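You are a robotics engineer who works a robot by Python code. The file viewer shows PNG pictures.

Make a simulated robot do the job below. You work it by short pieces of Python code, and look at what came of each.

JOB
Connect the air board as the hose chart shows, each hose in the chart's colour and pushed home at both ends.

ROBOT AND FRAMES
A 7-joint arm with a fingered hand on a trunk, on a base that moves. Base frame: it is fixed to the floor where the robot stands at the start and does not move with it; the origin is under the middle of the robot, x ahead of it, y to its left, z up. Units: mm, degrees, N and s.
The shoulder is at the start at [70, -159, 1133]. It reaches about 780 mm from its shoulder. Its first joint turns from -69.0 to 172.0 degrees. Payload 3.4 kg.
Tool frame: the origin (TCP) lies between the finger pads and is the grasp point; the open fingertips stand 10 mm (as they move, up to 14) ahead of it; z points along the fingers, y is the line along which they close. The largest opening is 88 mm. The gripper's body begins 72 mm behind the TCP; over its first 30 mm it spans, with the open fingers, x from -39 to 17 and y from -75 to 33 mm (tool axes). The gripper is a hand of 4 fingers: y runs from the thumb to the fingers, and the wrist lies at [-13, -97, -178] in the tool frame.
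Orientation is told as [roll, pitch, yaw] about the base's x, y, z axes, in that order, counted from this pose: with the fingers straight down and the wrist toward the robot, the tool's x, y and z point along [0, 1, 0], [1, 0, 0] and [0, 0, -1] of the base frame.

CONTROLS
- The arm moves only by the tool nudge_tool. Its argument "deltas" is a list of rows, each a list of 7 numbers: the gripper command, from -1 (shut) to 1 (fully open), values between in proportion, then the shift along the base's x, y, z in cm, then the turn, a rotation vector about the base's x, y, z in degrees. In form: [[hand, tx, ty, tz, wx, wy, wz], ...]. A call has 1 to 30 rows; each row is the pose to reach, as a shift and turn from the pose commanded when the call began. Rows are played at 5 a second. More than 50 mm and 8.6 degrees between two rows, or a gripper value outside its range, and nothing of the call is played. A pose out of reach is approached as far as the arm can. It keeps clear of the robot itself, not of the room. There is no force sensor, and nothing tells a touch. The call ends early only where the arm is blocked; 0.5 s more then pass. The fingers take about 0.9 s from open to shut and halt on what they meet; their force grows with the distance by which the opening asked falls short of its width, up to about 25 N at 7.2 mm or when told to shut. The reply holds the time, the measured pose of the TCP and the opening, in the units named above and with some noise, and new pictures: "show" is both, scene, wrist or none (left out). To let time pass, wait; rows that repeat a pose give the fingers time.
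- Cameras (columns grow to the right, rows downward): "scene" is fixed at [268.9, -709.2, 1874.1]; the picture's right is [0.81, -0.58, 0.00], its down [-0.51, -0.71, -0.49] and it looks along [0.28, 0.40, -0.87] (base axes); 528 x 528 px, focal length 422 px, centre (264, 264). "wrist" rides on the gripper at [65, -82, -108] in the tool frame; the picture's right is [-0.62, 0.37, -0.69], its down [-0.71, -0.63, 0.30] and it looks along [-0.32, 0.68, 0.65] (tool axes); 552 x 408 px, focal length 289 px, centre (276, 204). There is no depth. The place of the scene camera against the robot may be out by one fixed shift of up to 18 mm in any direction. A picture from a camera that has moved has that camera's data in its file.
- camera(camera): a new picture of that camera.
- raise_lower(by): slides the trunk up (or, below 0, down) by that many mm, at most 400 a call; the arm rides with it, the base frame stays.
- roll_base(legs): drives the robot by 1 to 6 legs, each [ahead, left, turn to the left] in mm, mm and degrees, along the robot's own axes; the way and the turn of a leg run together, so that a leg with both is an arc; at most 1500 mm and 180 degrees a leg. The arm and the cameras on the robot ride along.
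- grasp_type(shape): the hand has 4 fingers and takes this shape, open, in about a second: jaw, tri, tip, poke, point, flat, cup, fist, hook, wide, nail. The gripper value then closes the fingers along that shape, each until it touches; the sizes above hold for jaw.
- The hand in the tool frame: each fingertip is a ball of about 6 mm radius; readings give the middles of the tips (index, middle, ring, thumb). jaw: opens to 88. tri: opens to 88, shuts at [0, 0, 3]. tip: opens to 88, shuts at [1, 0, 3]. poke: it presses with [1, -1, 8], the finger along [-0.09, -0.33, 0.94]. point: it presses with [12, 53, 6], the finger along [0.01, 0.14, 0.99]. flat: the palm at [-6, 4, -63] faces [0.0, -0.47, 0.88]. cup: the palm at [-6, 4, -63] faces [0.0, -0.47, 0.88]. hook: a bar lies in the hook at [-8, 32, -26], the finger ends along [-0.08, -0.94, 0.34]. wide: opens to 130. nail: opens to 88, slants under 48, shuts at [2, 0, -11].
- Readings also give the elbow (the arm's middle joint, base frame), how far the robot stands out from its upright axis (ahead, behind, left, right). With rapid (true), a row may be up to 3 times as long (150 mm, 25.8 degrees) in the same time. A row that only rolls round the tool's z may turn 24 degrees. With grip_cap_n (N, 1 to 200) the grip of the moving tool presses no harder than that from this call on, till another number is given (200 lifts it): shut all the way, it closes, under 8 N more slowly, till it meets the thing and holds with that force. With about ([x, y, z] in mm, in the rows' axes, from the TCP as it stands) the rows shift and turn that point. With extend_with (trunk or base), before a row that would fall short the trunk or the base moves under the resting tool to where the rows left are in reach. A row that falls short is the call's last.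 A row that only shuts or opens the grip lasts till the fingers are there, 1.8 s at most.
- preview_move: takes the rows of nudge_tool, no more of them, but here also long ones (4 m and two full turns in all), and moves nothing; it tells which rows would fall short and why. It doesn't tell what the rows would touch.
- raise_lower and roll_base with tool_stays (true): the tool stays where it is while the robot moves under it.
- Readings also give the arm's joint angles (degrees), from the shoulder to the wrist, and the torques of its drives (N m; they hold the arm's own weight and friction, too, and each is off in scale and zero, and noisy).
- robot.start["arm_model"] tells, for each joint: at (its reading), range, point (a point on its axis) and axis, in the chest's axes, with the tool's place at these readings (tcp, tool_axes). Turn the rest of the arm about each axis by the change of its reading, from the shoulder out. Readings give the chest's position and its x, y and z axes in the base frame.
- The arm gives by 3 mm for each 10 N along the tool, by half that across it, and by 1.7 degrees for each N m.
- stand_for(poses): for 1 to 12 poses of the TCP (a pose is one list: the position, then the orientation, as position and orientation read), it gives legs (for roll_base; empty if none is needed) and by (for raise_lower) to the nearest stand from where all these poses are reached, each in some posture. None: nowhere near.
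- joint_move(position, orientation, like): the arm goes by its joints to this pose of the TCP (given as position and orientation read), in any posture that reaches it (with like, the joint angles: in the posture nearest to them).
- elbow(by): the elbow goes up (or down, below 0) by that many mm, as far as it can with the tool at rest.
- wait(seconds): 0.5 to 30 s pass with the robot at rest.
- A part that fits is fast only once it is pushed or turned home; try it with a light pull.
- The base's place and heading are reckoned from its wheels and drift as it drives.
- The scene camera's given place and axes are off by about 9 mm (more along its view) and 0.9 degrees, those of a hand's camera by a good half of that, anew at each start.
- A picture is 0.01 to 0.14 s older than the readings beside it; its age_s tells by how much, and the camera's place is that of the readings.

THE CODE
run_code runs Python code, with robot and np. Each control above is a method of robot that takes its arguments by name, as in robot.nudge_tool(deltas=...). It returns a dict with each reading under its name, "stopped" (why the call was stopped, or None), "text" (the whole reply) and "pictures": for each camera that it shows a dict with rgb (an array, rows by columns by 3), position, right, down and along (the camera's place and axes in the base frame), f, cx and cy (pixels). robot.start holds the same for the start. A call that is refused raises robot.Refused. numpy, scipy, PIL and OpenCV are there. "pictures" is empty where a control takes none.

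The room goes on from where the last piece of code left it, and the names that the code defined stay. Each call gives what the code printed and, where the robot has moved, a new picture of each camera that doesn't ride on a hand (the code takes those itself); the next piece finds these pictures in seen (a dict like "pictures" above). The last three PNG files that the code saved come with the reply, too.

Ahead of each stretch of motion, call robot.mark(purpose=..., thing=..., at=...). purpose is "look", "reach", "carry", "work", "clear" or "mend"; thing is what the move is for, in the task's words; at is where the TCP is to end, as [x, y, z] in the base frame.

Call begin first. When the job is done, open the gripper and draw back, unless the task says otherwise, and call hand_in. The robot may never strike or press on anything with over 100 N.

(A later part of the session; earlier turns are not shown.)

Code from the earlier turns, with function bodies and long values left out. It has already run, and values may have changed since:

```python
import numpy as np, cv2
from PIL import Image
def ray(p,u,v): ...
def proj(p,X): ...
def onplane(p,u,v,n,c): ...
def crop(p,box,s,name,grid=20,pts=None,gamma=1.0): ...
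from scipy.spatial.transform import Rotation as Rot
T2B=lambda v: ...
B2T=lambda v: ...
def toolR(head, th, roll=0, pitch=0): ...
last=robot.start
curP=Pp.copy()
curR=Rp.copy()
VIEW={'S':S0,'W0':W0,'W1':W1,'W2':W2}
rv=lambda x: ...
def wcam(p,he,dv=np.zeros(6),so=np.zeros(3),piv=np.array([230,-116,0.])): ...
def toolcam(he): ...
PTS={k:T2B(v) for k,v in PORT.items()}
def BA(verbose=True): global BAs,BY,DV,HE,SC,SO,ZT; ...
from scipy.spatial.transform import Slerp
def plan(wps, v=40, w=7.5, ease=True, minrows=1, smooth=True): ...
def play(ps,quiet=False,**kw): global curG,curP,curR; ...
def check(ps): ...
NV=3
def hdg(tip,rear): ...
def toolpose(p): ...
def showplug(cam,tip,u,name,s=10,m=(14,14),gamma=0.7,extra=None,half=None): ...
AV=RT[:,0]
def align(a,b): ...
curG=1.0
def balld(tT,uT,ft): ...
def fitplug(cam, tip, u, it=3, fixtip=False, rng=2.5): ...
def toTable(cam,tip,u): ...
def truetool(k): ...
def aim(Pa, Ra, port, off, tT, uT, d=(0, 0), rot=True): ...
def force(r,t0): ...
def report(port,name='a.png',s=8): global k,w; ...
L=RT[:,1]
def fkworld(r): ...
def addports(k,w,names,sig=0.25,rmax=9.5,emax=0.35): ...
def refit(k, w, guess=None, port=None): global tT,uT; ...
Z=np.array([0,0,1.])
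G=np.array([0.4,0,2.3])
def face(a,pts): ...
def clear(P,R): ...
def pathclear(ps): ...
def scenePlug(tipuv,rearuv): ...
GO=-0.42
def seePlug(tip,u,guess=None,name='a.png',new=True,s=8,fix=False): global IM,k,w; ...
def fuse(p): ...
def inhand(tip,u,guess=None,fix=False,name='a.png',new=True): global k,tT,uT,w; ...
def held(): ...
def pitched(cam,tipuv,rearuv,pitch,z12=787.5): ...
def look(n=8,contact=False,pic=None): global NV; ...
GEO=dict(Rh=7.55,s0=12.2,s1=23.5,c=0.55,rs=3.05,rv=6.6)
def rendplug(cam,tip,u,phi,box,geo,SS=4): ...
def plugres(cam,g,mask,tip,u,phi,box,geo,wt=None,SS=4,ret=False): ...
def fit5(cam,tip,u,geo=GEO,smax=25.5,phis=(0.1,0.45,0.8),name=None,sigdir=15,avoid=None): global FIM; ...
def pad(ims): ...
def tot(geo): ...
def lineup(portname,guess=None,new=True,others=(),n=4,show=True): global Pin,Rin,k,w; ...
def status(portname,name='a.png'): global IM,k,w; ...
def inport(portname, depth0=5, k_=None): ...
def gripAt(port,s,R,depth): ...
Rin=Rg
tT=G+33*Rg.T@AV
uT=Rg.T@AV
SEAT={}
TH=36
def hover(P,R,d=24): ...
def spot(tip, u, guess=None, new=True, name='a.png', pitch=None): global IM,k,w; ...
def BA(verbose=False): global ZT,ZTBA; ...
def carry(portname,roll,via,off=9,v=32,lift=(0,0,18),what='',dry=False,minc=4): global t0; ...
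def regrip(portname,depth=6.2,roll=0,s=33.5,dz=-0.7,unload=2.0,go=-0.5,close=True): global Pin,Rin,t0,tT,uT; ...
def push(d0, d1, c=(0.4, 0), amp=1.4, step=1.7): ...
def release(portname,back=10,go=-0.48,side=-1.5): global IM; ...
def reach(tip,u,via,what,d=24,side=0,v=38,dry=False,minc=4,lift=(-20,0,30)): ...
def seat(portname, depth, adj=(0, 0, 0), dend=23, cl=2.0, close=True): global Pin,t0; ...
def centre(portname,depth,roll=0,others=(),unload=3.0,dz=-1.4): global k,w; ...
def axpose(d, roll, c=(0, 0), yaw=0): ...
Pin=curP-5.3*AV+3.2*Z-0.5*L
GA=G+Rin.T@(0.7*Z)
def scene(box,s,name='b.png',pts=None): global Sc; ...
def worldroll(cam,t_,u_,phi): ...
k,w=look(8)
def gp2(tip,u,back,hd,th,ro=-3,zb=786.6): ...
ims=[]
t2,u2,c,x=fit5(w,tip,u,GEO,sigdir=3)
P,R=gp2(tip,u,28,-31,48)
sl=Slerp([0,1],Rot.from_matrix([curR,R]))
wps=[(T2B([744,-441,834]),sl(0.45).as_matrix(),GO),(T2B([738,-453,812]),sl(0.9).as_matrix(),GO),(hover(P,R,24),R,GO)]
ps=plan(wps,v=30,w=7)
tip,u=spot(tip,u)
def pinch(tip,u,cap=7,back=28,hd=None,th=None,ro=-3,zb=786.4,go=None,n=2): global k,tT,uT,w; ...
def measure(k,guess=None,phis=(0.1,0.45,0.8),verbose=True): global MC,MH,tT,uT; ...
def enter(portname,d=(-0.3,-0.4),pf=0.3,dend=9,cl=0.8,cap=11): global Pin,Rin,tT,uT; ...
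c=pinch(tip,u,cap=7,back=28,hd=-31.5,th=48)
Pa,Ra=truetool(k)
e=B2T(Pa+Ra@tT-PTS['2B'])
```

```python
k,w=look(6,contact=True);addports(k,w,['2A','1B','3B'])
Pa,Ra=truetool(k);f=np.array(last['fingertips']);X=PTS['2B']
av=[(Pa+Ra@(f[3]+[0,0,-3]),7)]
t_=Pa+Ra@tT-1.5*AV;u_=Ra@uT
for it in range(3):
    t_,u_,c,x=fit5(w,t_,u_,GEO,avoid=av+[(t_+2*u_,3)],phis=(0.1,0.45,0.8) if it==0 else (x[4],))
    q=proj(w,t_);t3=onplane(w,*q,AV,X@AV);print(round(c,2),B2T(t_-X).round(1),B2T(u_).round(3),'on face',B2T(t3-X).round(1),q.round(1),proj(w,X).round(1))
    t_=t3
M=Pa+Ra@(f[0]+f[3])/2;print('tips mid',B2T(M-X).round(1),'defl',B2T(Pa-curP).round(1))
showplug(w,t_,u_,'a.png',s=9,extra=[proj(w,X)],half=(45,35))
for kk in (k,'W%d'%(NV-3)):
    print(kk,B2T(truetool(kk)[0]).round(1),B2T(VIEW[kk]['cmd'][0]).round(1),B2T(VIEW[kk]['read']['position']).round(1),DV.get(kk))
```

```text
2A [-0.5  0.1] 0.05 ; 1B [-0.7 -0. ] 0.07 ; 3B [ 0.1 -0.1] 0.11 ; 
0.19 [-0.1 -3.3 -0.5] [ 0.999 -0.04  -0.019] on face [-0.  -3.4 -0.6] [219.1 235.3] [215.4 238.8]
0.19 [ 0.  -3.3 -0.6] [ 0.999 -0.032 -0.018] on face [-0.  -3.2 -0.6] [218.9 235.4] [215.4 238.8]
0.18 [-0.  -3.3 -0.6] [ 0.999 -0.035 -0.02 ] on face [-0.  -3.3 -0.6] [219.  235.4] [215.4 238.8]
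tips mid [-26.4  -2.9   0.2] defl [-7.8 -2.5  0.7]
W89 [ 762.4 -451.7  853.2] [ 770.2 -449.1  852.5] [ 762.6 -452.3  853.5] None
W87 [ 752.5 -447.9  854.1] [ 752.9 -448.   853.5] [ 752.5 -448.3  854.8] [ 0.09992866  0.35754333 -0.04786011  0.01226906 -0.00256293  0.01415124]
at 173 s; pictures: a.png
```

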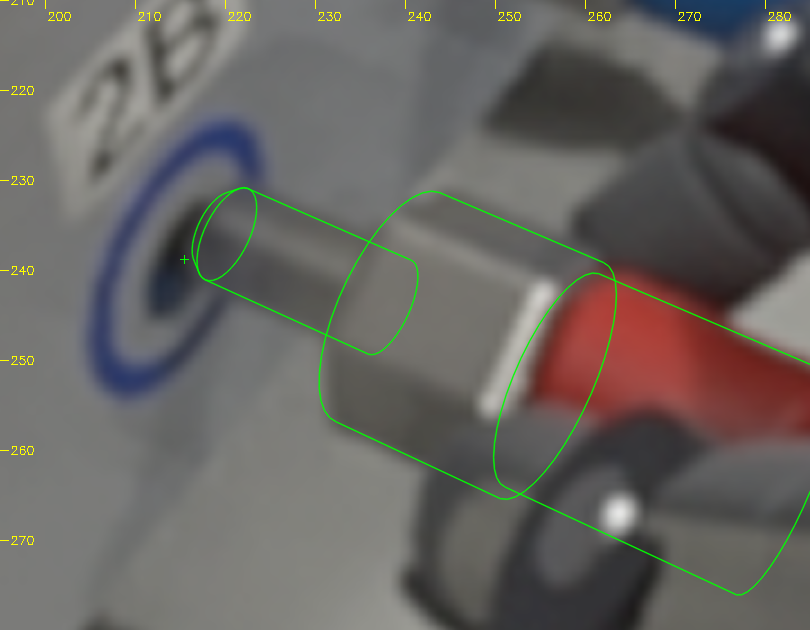

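```python
tT=Ra.T@(t_-Pa);uT=Ra.T@u_;P0=curP.copy();R0=curR
robot.mark(purpose='work',thing='push the red plug home in port 2B',at=[float(x) for x in P0+4*AV])
play([(P0+T2B(d),R0,-1) for d in [(-9,1.2,0.6),(-9,1.6,0.7),(-7,1.8,0.7),(-5,2.0,0.6),(-2.5,2.3,0.4),(0,2.6,0.2)]],quiet=True)
status('2B','c.png');print(last['clock'])
```

```text
defl [-3.7 -0.6  0.9] F [5.4 0.7 0.6] tips [2.  7.9 3.4] [  2.2 -11.7   2. ] sep 19.7 tip-port [ 4.1  1.4 -0.2]
175.2
at 175 s; pictures: scene, c.png
```

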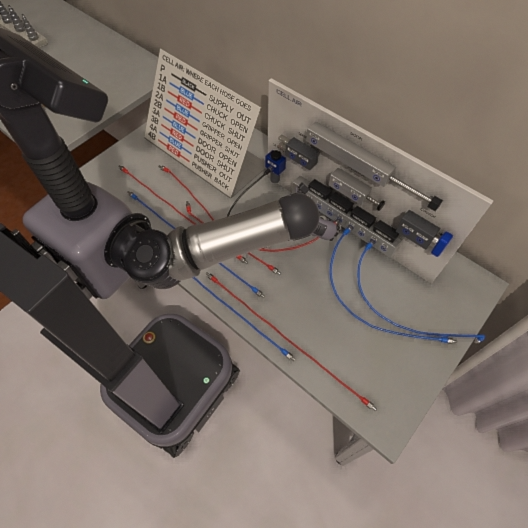

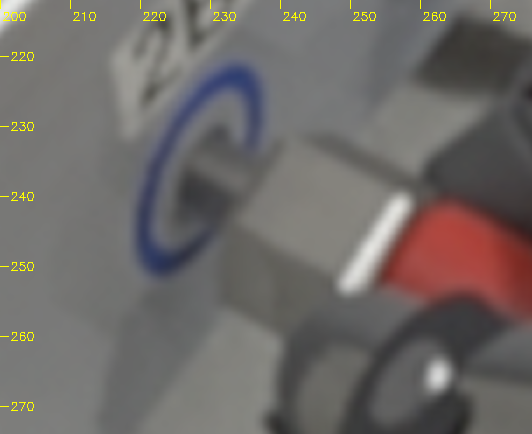

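```python
def setaxis(portname):
    # Pin/Rin: unloaded command with the fingertips on the port's axis and the tip at the face
    global Pin,Rin,GA
    Pa,Ra=truetool(k);f=np.array(VIEW[k]['read']['fingertips']);X=PTS[portname];GA=(f[0]+f[3])/2
    t_=Pa+Ra@tT;s=(tT-GA)@uT;GA=tT-s*uT
    Rin=curR.copy();Pin=X-s*AV-Rin@GA;print('s',round(s,1),'cmd now',B2T(curP-Pin).round(1))
def home(seq,cap=200,portname=None,name='c.png'):
    play([axpose(d,r,(cl,cz)) for d,r,cl,cz in seq],quiet=True,grip_cap_n=cap);return status(portname,name)
t_,u_=inport('2B',4.5);Pa,Ra=truetool(k);tT=Ra.T@(t_-Pa);uT=Ra.T@u_
setaxis('2B')
home([(10.5,0,1.6,-0.6),(12.5,0,1.9,-0.8),(14.5,6,2.3,-1),(16,0,2.6,-1.1),(17.5,-6,3,-1.2),(19,0,3.3,-1.3),(20,0,3.5,-1.3)],cap=20,portname='2B');print(last['clock'])
```

```text
fit 0.23 depth 5.0 dir [ 0.997 -0.051  0.058] across [ 0.  -0.1  0.1] s 27.4 axis-tips [ 0.1 -0.1 -2.4] tips-port [-22.4   1.1   1.2]
s 27.4 cmd now [ 8.8  1.6 -2.1]
defl [-6.7 -2.7  1.2] F [14.1  1.6 -0.8] tips [1.5 8.3 4.2] [  1.3 -11.    2.1] sep 19.4 tip-port [13.2 -0.7  1.4]
177.2
at 177 s; pictures: scene, c.png
```

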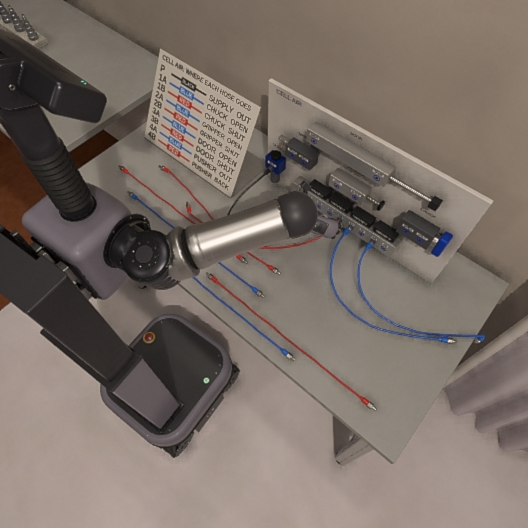

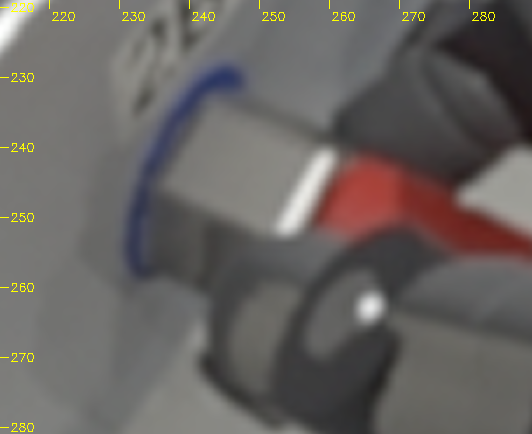

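```python
release('2B',back=9,side=-2.5)
Image.fromarray(np.hstack([SEAT[n] for n in ['2B','3A','4A'] if n in SEAT])).save('c.png')
scene((100,150,400,380),4,'b.png')
Image.fromarray(cv2.resize(w['rgb'],None,fx=1.5,fy=1.5,interpolation=cv2.INTER_CUBIC)).save('a.png')
```

```text
at 178 s; pictures: scene, c.png, b.png, a.png
```

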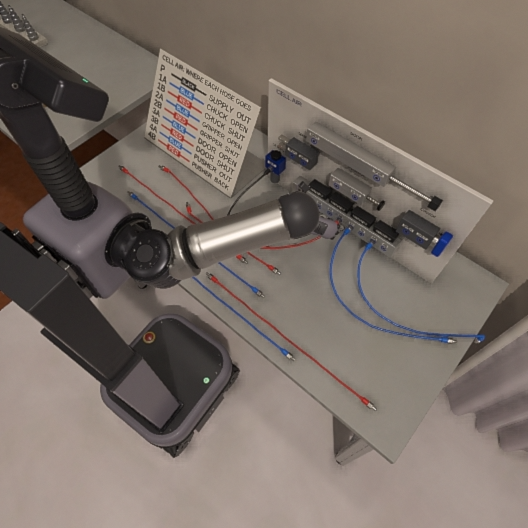

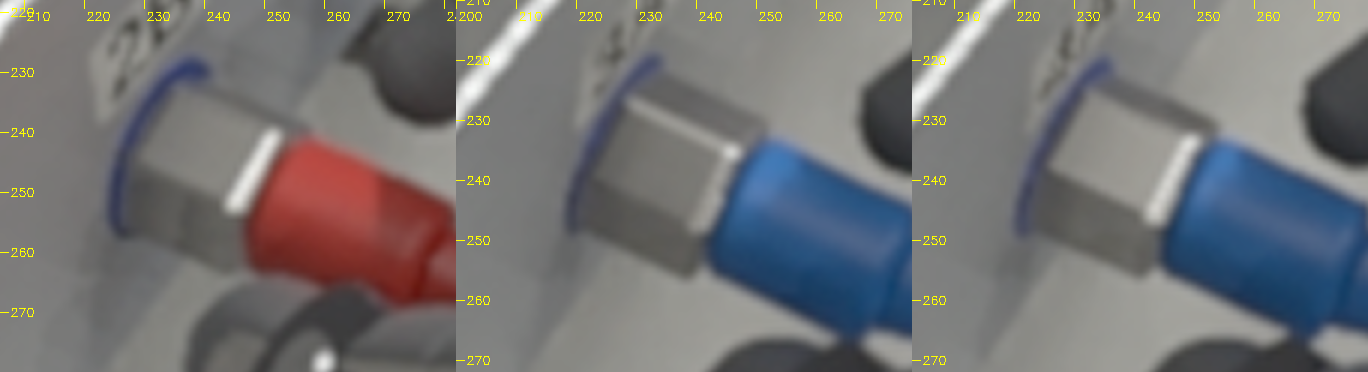

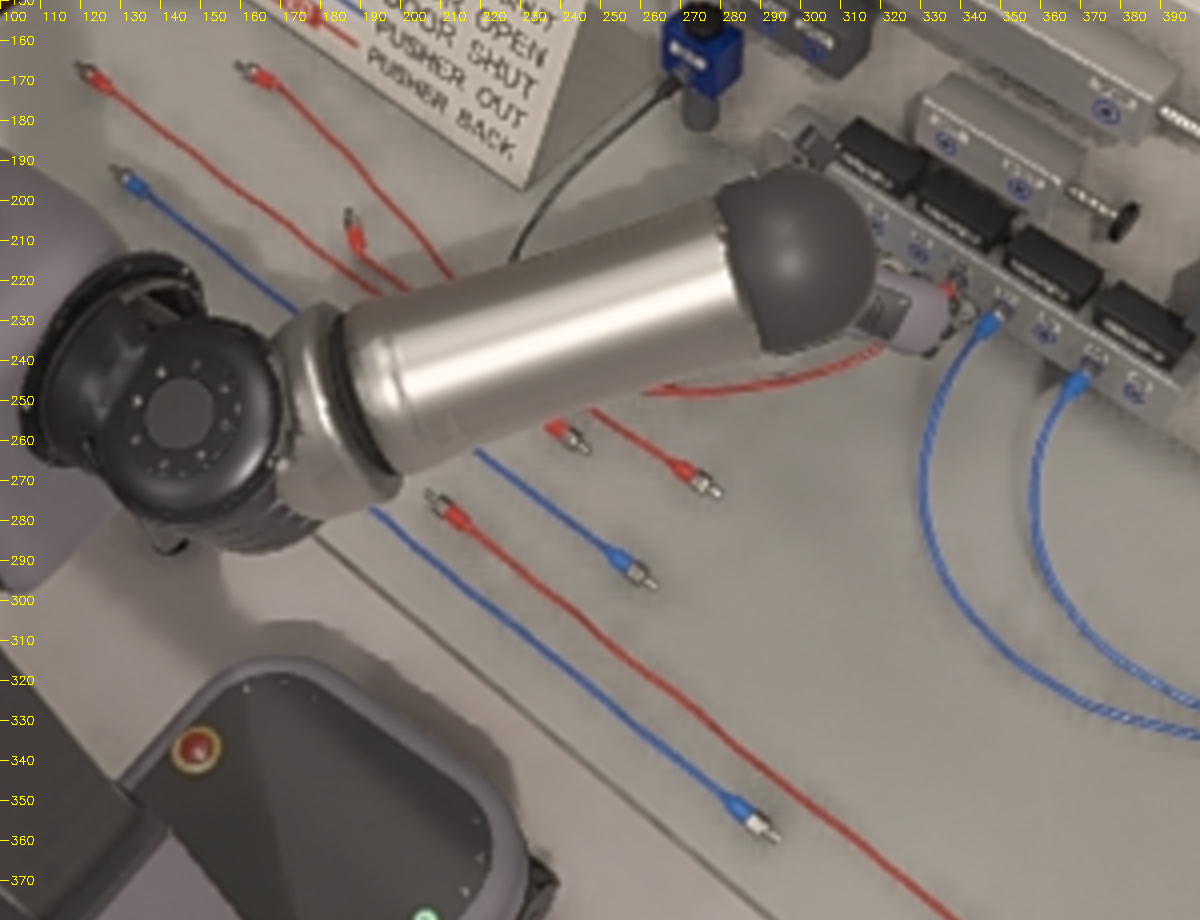

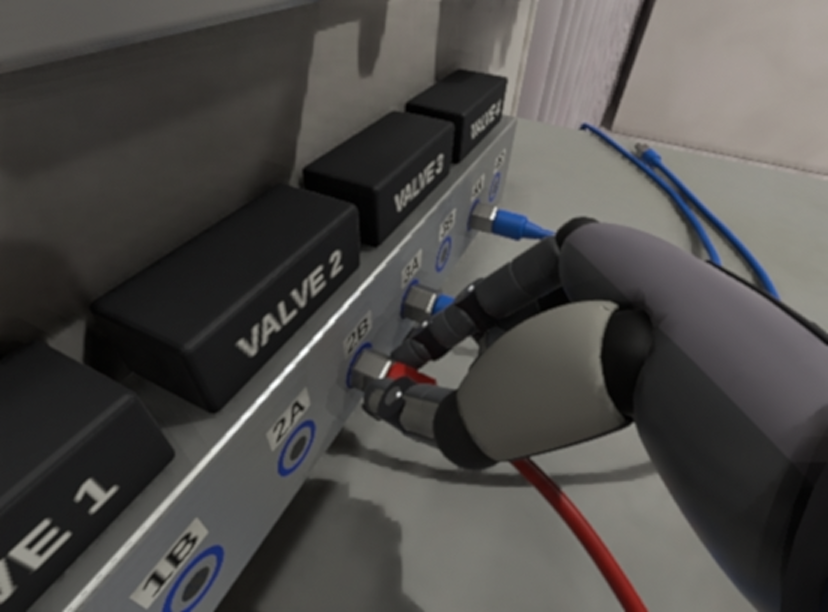

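```python
TH=44
def reach(tip,u,via,what,d=24,side=0,v=38,dry=False,minc=4,lift=(-20,0,30),hd=None,th=None,pre=35):
    P,R=gp2(tip,u,28,hdg(tip,tip-u) if hd is None else hd,TH if th is None else th);sl=Slerp([0,1],Rot.from_matrix([curR,R]))
    wps=[(curP+T2B(lift),curR,curG)]+[(T2B(p),sl(s).as_matrix(),GO) for p,s in via]+[(hover(P,R,d+pre)+side*AV,sl(0.93).as_matrix(),GO),(hover(P,R,d)+side*AV,R,GO)]
    ps=plan(wps,v=v);c=pathclear(ps);t=check(ps);print(len(ps),'rows',c,clear(P,R),t)
    if dry: return ps
    assert c[0]>minc and 'fall short' not in t
    robot.mark(purpose='reach',thing=what,at=[float(x) for x in P]);return play(ps)
tip,u,hd=scenePlug((280,273.3),(268,266));print(B2T(tip),hd)
reach(tip,u,[([680,-420,885],0.3)],'right plug of the red hose for 3B',lift=(-16,0,24))
tip,u=spot(tip,u)
```

```text
[ 568.72105038 -405.07850744  787.6       ] -84.76973820373102
14 rows (36.4, 'thumb', 'manifold') (97.4, 'wrist', 'supply') every row is in reach
t 181.7 tcp [ 565.7 -359.5  805.2] err [-0.1 -0.9 -0. ] 0.2 gap 26.3 q [91, 22, 42, 85, 112, 98, 69]
plug [ 568.5 -407.6  787.6] hd -87.6 moved [-0.2 -2.6  0. ] fit 0.15 pitch 1.1
at 182 s; pictures: scene, a.png
```

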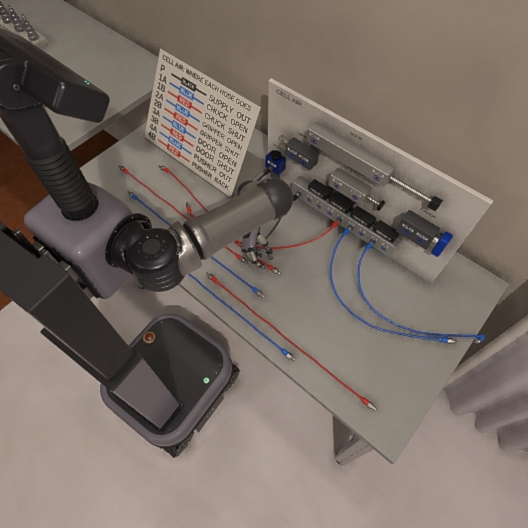

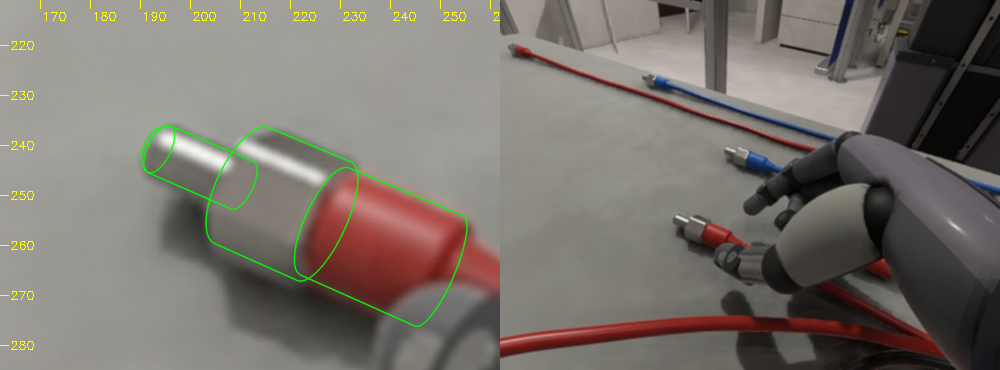

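```python
def insert(portname,others=(),d=(0.3,-0.4),cl=1.0):
    assert held()
    lineup(portname,others=others,n=3)
    Pa,Ra=truetool(k);e=B2T(Pa+Ra@tT-PTS[portname])
    if not(MC<0.3 and np.hypot(e[1],e[2])<8): print('not entered');return False
    enter(portname,d=d,cl=cl,dend=8.5);F=status(portname,'c.png');Pa,Ra=truetool(k)
    return (Pa+Ra@tT-PTS[portname])@AV>3.2 and F[0]<10
c=pinch(tip,u,cap=7,back=28)
assert held() and c<0.35
carry('3B',0,[([605,-425,868],0.3),([685,-500,884],0.8)],lift=(0,0,20),v=36,what='red hose plug to 3B')
print(insert('3B',others=['4B']),last['clock'])
```

```text
t 183.9 defl [-0.7 -0.1  1.5] fit 0.16 tT [20.6 -1.  22.2] [0.718 0.02  0.696] [(27.3, 10.9), (27.9, 11.4)] ball z [788.6, 789.0] [1.1 9.4 2.8] [  2.1 -12.8   1.5]
14 rows (41.0, 'thumb', 'manifold') every row is in reach
t 187.3 tcp [ 752.2 -523.4  855.1] err [-0.3  0.1  1.5] 0.3 gap 8.7 q [119, 45, 9, 103, 32, 57, 22]
held
3B [-0.2  0.8] 0.06 ; 4B [-0.1  0.9] 0.12 ; 
t 187.3 fit 0.25 dir [ 0.939 -0.177  0.296] s 26.7 axis above tips -3.1 lean 26.2 tips [ 1.5 10.3  4.4] [  3.  -11.8   1.8]
tip-port [-9.8 -5.7  6.8] port [ 791.7 -521.9  852. ]
not entered
False 187.3
at 187 s; pictures: scene, b.png, a.png
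```

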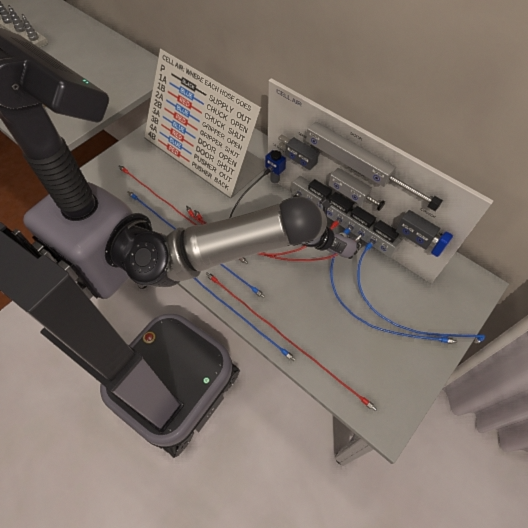

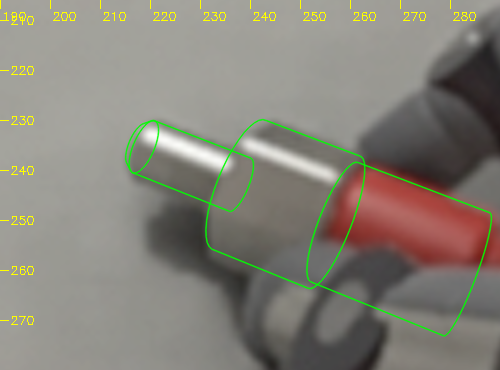

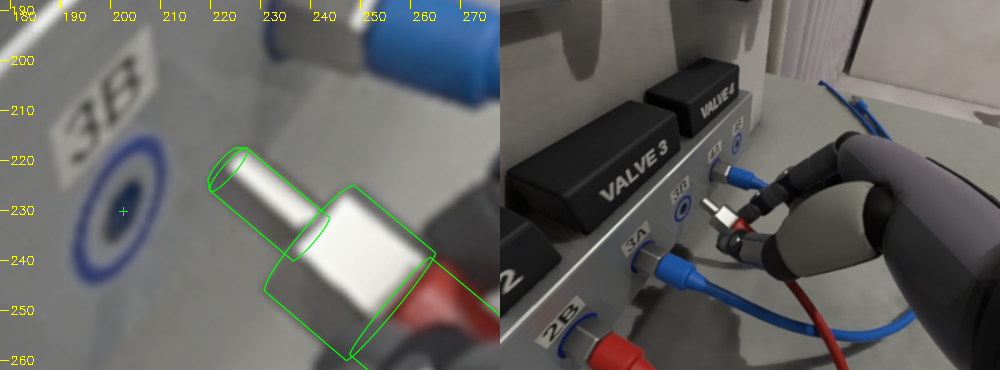

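```python
def square(portname,pf=0.65,yf=0.9,off=5.5):
    Pa,Ra=truetool(k);rot=B2T(Rot.from_matrix(align(Ra@uT,AV)).as_rotvec(degrees=True));A0=rv(T2B([0,rot[1]*pf,rot[2]*yf]))
    R=A0@curR;P=curP+(PTS[portname]-off*AV-A0@Ra@tT-Pa)
    ps=plan([(P,R,-1)],v=20,w=7.5,ease=False);print('square',rot.round(1),pathclear(ps+[(P+(off+12)*AV,R,-1)]))
    return play(ps,quiet=True)
square('3B')
print(insert('3B',others=['4B']),last['clock'])
```

```text
square [-0.  17.3 10.3] (15.4, 'knuck', 'manifold')
3B [-0.5  0. ] 0.15 ; 4B [-0.4 -0.1] 0.21 ; 
t 188.3 fit 0.23 dir [ 0.979 -0.071  0.19 ] s 26.5 axis above tips -2.9 lean 21.6 tips [1.4 9.6 3.3] [  3.3 -12.8   1.9]
tip-port [-5.7 -1.2  2.6] port [ 791.7 -521.9  852. ]
defl [-2.2 -0.8  0.3] F [ 5.3  0.6 -2.6] tips [1.6 8.4 3.1] [  2.1 -11.1   2. ] sep 19.5 tip-port [ 6.2  1.3 -0.8]
True 189.8
at 190 s; pictures: scene, a.png, c.png
```

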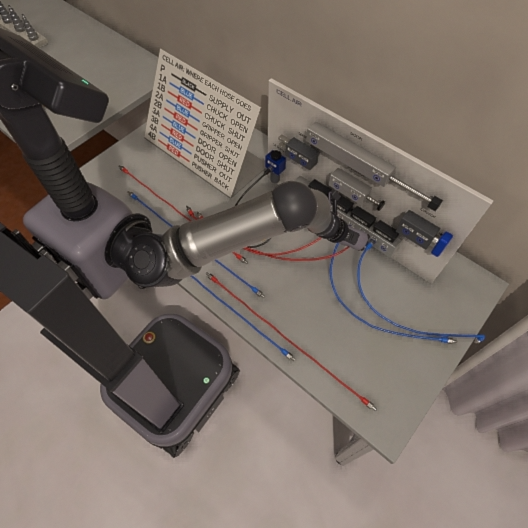

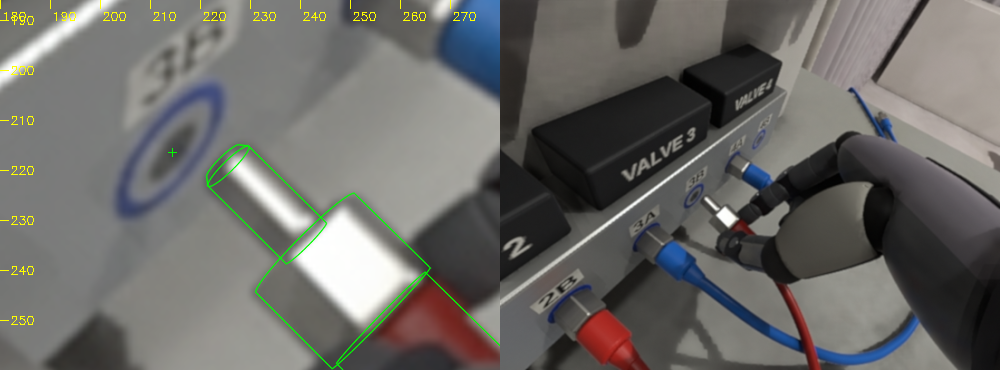

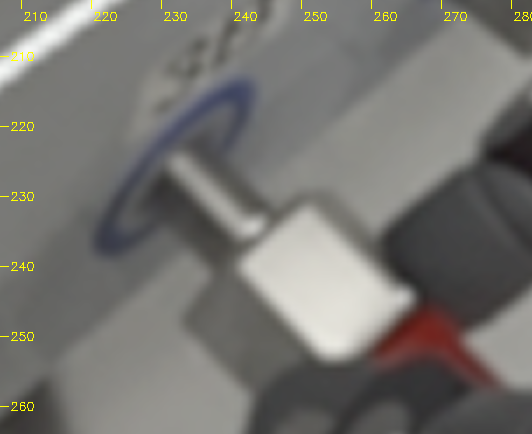

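```python
k,w=look(4,contact=True);addports(k,w,['4B','2A'])
t_,u_=inport('3B',3.5);showplug(w,t_,u_,'a.png',s=8,extra=[proj(w,PTS['3B'])],half=(55,45))
Image.fromarray(cv2.resize(w['rgb'],None,fx=1.5,fy=1.5,interpolation=cv2.INTER_CUBIC)).save('b.png')
print(B2T(curR[:,2]),B2T(curR[:,1]),robot.camera(camera='wrist')['clock'] if 'clock' in robot.camera(camera='wrist') else '')
```

```text
4B [-0.9 -0.2] 0.32 ; 
fit 0.37 depth 3.8 dir [ 0.997 -0.062  0.046] across [-0.   0.8 -0.5] s 24.8 axis-tips [ 0.2  1.3 -3.5] tips-port [-21.1   0.8   2.1]
[ 0.47304805  0.15021413 -0.86813666] [ 0.24849721 -0.96810042 -0.03210467]
at 190 s; pictures: a.png, b.png
```

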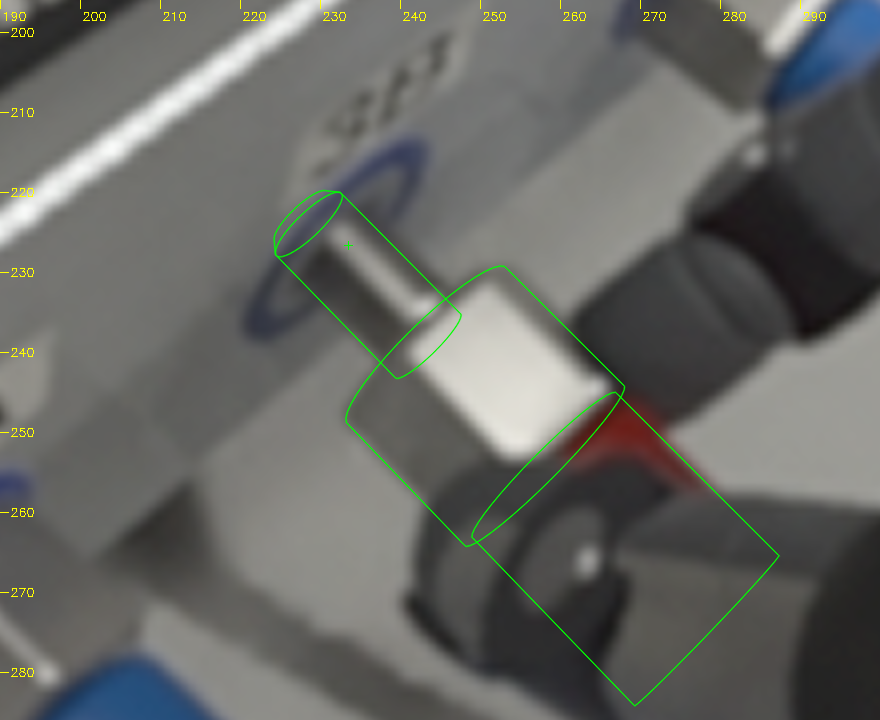

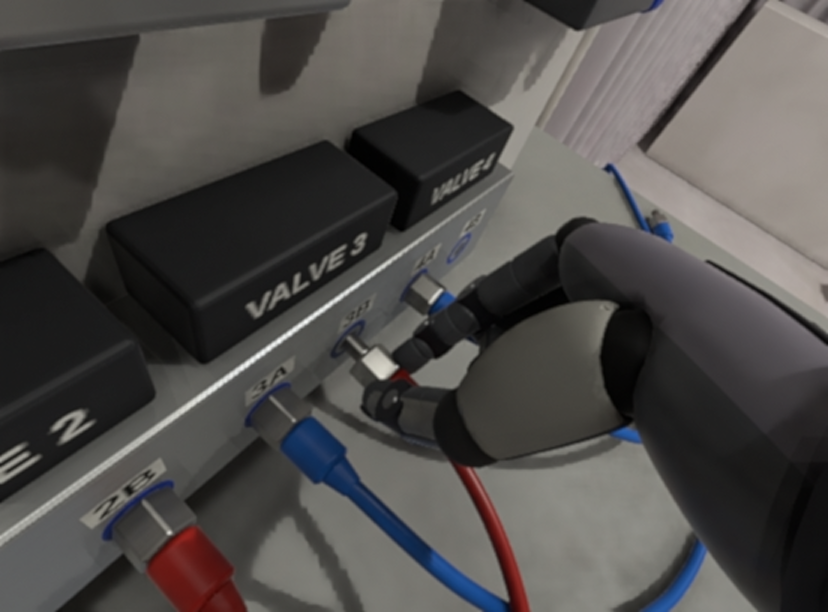

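```python
Pa,Ra=truetool(k);tT=Ra.T@(t_-Pa);uT=Ra.T@u_;P0=curP.copy()
play([(P0+T2B(d),curR,-1) for d in [(1.6,0,-1.2),(3.2,0.2,-2.0)]],quiet=True)
status('3B','c.png');t_,u_=inport('3B',5.5)
```

```text
defl [-3.6 -1.5  2.4] F [11.   0.6 -8.1] tips [0.6 6.7 3.6] [  0.9 -10.4   2. ] sep 17.2 tip-port [ 5.7 -0.  -0.1]
fit 1.15 depth 5.2 dir [0.993 0.122 0.008] across [ 0.1  1.5 -0.9] s 25.4 axis-tips [ 0.2 -1.5 -2.5] tips-port [-20.2   0.5   1.4]
at 191 s; pictures: scene, c.png
```

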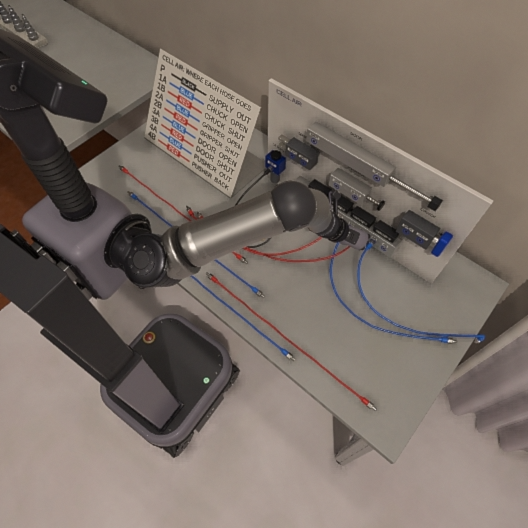

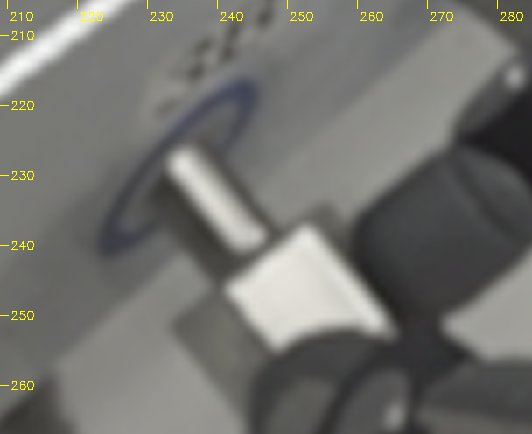

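```python
k,w=look(6,contact=True);Pa,Ra=truetool(k);f=np.array(last['fingertips']);X=PTS['3B']
av=[(Pa+Ra@(f[3]+[0,0,-2]),7.5),(Pa+Ra@(f[0]+[0,0,-1]),6)]
res=[]
for pit in (8,15):
    u_=T2B([np.cos(np.radians(pit)),0,np.sin(np.radians(pit))]);t_=X+2*u_
    for it in range(3):
        t_,u_,c,x=fit5(w,t_,u_,GEO,avoid=av+[(t_+1*u_,4)],phis=(0.1,0.45,0.8) if it==0 else (x[4],))
        dep=(t_-X)@AV/(u_@AV);m=t_-dep*u_;v=m-w['position'];v/=np.linalg.norm(v);vp=v-(v@AV)*AV;t_=t_+v*((X-m)@vp)/(v@vp)
    M=Pa+Ra@(f[0]+f[3])/2;s=(t_-M)@u_
    print(round(c,2),'depth',round(dep,1),B2T(u_).round(3),'across',B2T(t_-dep*u_-X).round(1),'s',round(s,1),'axis-tips',B2T(t_-s*u_-M).round(1),B2T(M-X).round(1));res.append((c,t_,u_))
c,t_,u_=min(res,key=lambda r:r[0])
showplug(w,t_,u_,'a.png',s=8,extra=[proj(w,X),proj(w,Pa+Ra@f[0]),proj(w,Pa+Ra@f[3])],half=(55,45))
Image.fromarray(cv2.resize(w['rgb'],None,fx=1.5,fy=1.5,interpolation=cv2.INTER_CUBIC)).save('b.png')
```

```text
0.41 depth 2.8 [ 0.987 -0.109  0.119] across [ 0.6  0.3 -0.2] s 23.1 axis-tips [ 0.7  2.  -4. ] [-20.2   0.5   1.4]
0.41 depth 3.7 [ 0.98  -0.117  0.162] across [-0.1  0.3 -0.2] s 23.1 axis-tips [ 1.   2.1 -4.8] [-20.2   0.5   1.4]
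at 191 s; pictures: a.png, b.png
```

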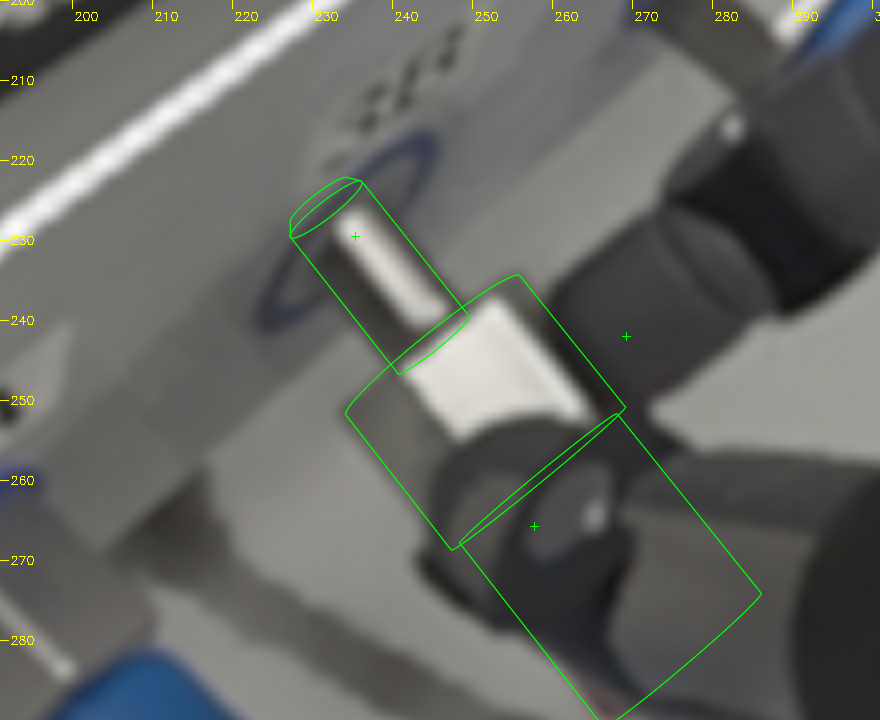

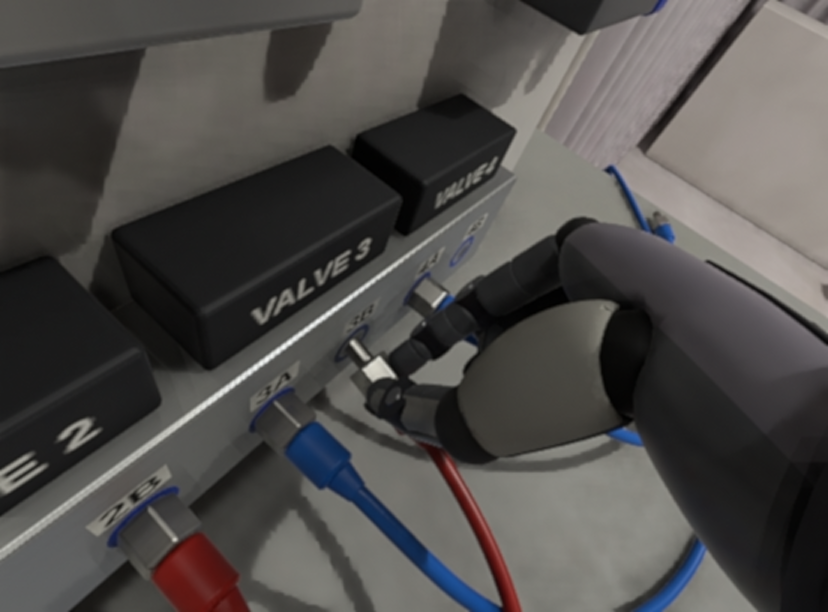

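```python
tT=Ra.T@(t_-Pa);uT=Ra.T@u_;P0=curP.copy()
play([(P0+T2B(d),curR,-1) for d in [(-1.2,-0.8,3.2),(-1.2,-1.2,5.3),(0.6,-1.2,5.3),(2.6,-1.0,5.0)]],quiet=True,grip_cap_n=8)
status('3B','c.png');t_,u_=inport('3B',5.5)
```

```text
defl [-1.4 -1.1  3.3] F [ 6.5  0.8 -8.6] tips [1.3 4.1 2.2] [ 2.6 -7.5  1.1] sep 11.7 tip-port [ 8.2 -0.6  6.3]
fit 0.54 depth 4.7 dir [0.984 0.014 0.175] across [ 0.1  0.3 -0.2] s 17.9 axis-tips [  2.    0.3 -11.4] tips-port [-14.9  -0.1   8.9]
at 192 s; pictures: scene, c.png
```

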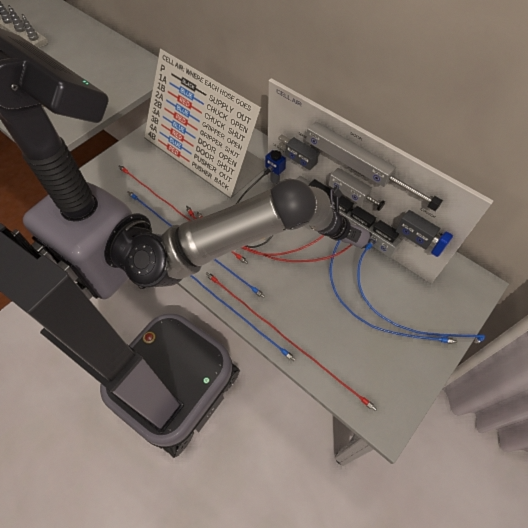

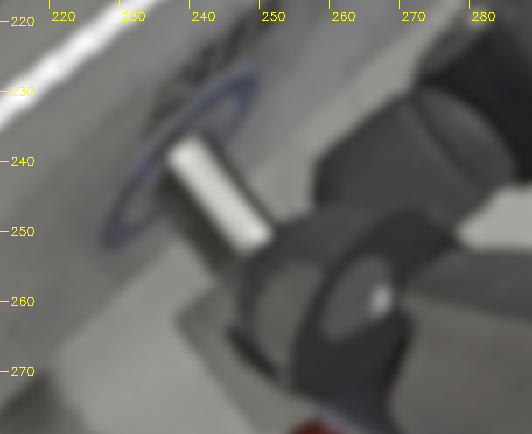

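```python
X=PTS['3B'];Rn=toolR(2,42,0);Pn=X+T2B([-25,1.0,-3.8])-Rn@G
robot.mark(purpose='mend',thing='grip the red plug in 3B anew',at=[float(x) for x in Pn])
sl=Slerp([0,1],Rot.from_matrix([curR,Rn]));P0=curP.copy()
play([(P0+T2B([-1,-0.5,4]),curR,-0.6),(P0+(Pn-P0)*0.35+3*Z,sl(0.33).as_matrix(),-0.44),(P0+(Pn-P0)*0.75+1*Z,sl(0.68).as_matrix(),-0.44),(Pn,Rn,-0.44)],quiet=True)
k,w=look(4);addports(k,w,['4B','2A'])
showplug(w,X+3*AV,AV,'a.png',s=7,extra=[proj(w,X)],half=(60,45))
try:
    t_,u_=inport('3B',3);showplug(w,t_,u_,'a.png',s=7,extra=[proj(w,X)],half=(60,45))
except Exception as e: print(e)
Image.fromarray(cv2.resize(w['rgb'],None,fx=1.5,fy=1.5,interpolation=cv2.INTER_CUBIC)).save('b.png')
```

```text
4B [-0.4  0.9] 0.2 ; 
fit 0.17 depth 2.9 dir [ 0.972 -0.069  0.225] across [ 0.3  0.6 -0.4] s 27.9 axis-tips [ 0.6  1.4 -2. ] tips-port [-24.5   0.9  -4.1]
at 193 s; pictures: scene, a.png, b.png
```

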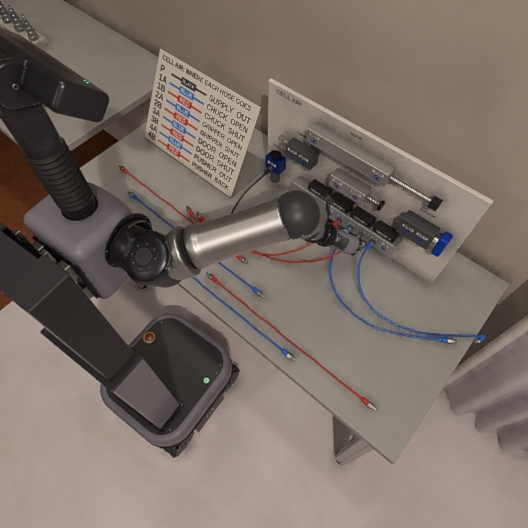

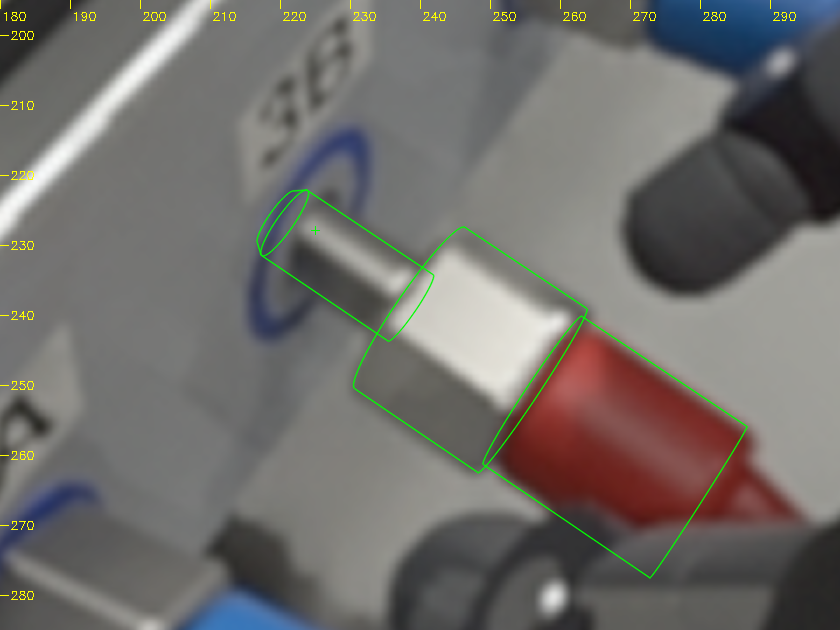

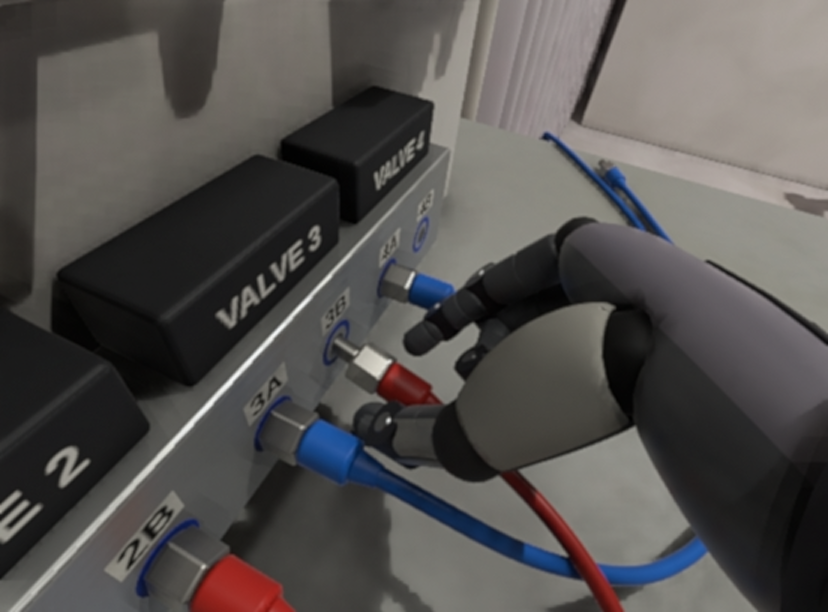

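```python
Pa,Ra=truetool(k);M=Pa+Ra@G;Gp=t_-28.5*u_-1.0*Z
R1=toolR(-2,48,0);P1=curP+(Gp-M)+(curR-R1)@G
r=play([(P1,R1,-0.5),(P1,R1,-1)],quiet=True,grip_cap_n=13);t0=np.array(r['joint torques']);print(r['fingertips'][0],r['fingertips'][3])
Rin=toolR(0,41,0);GA=G+Rin.T@(1.0*Z);uT=Rin.T@AV;tT=GA+28.5*uT;Pin=X-Rin@tT
sl=Slerp([0,1],Rot.from_matrix([R1,Rin]));P2=Pin+3.6*AV+0.3*L
robot.mark(purpose='work',thing='push the red plug home in port 3B',at=[float(x) for x in Pin+13*AV])
play([((P1+P2)/2,sl(0.5).as_matrix(),-1),(P2,Rin,-1),axpose(6,0,(0.5,0)),axpose(8.5,0,(0.9,-0.3))],quiet=True)
status('3B','c.png');t_,u_=inport('3B',5.5)
```

```text
[2.0, 4.3, 2.2] [0.5, -3.5, 1.5]
defl [-0.3 -0.3  0.3] F [ 2.6 -0.4 -1.9] tips [0.7 3.7 1.6] [ 0.2 -5.6  1. ] sep 9.3 tip-port [8.2 0.5 0. ]
fit 0.29 depth 1.6 dir [ 0.909 -0.331 -0.255] across [-0.7 -3.1  2.2] s 20.8 axis-tips [2.7 1.8 7.4] tips-port [-20.9   1.5  -0.2]
at 196 s; pictures: scene, c.png
```

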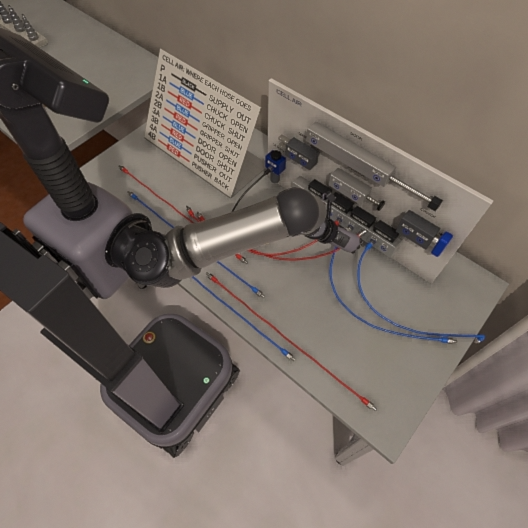

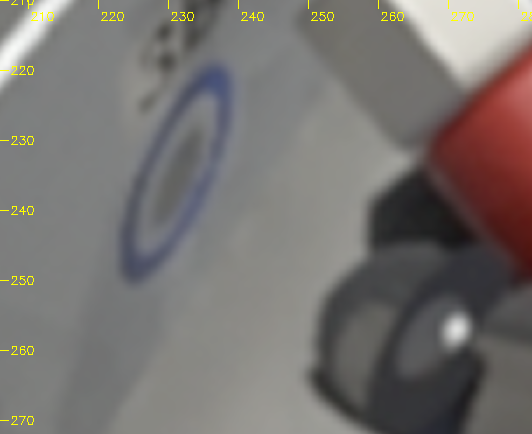

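```python
k,w=look(6)
Image.fromarray(cv2.resize(w['rgb'],None,fx=2,fy=2,interpolation=cv2.INTER_CUBIC)).save('b.png')
crop(w,(205,165,335,285),8,'a.png',grid=10,gamma=0.7)
scene((290,200,400,290),9,'c.png');print(last['fingertips'],last['clock'])
```

```text
[[0.7, 3.7, 1.6], [-7.5, -2.6, -49.0], [-20.6, -4.2, -55.0], [0.2, -5.6, 1.0]] 196.2
at 196 s; pictures: b.png, a.png, c.png
```

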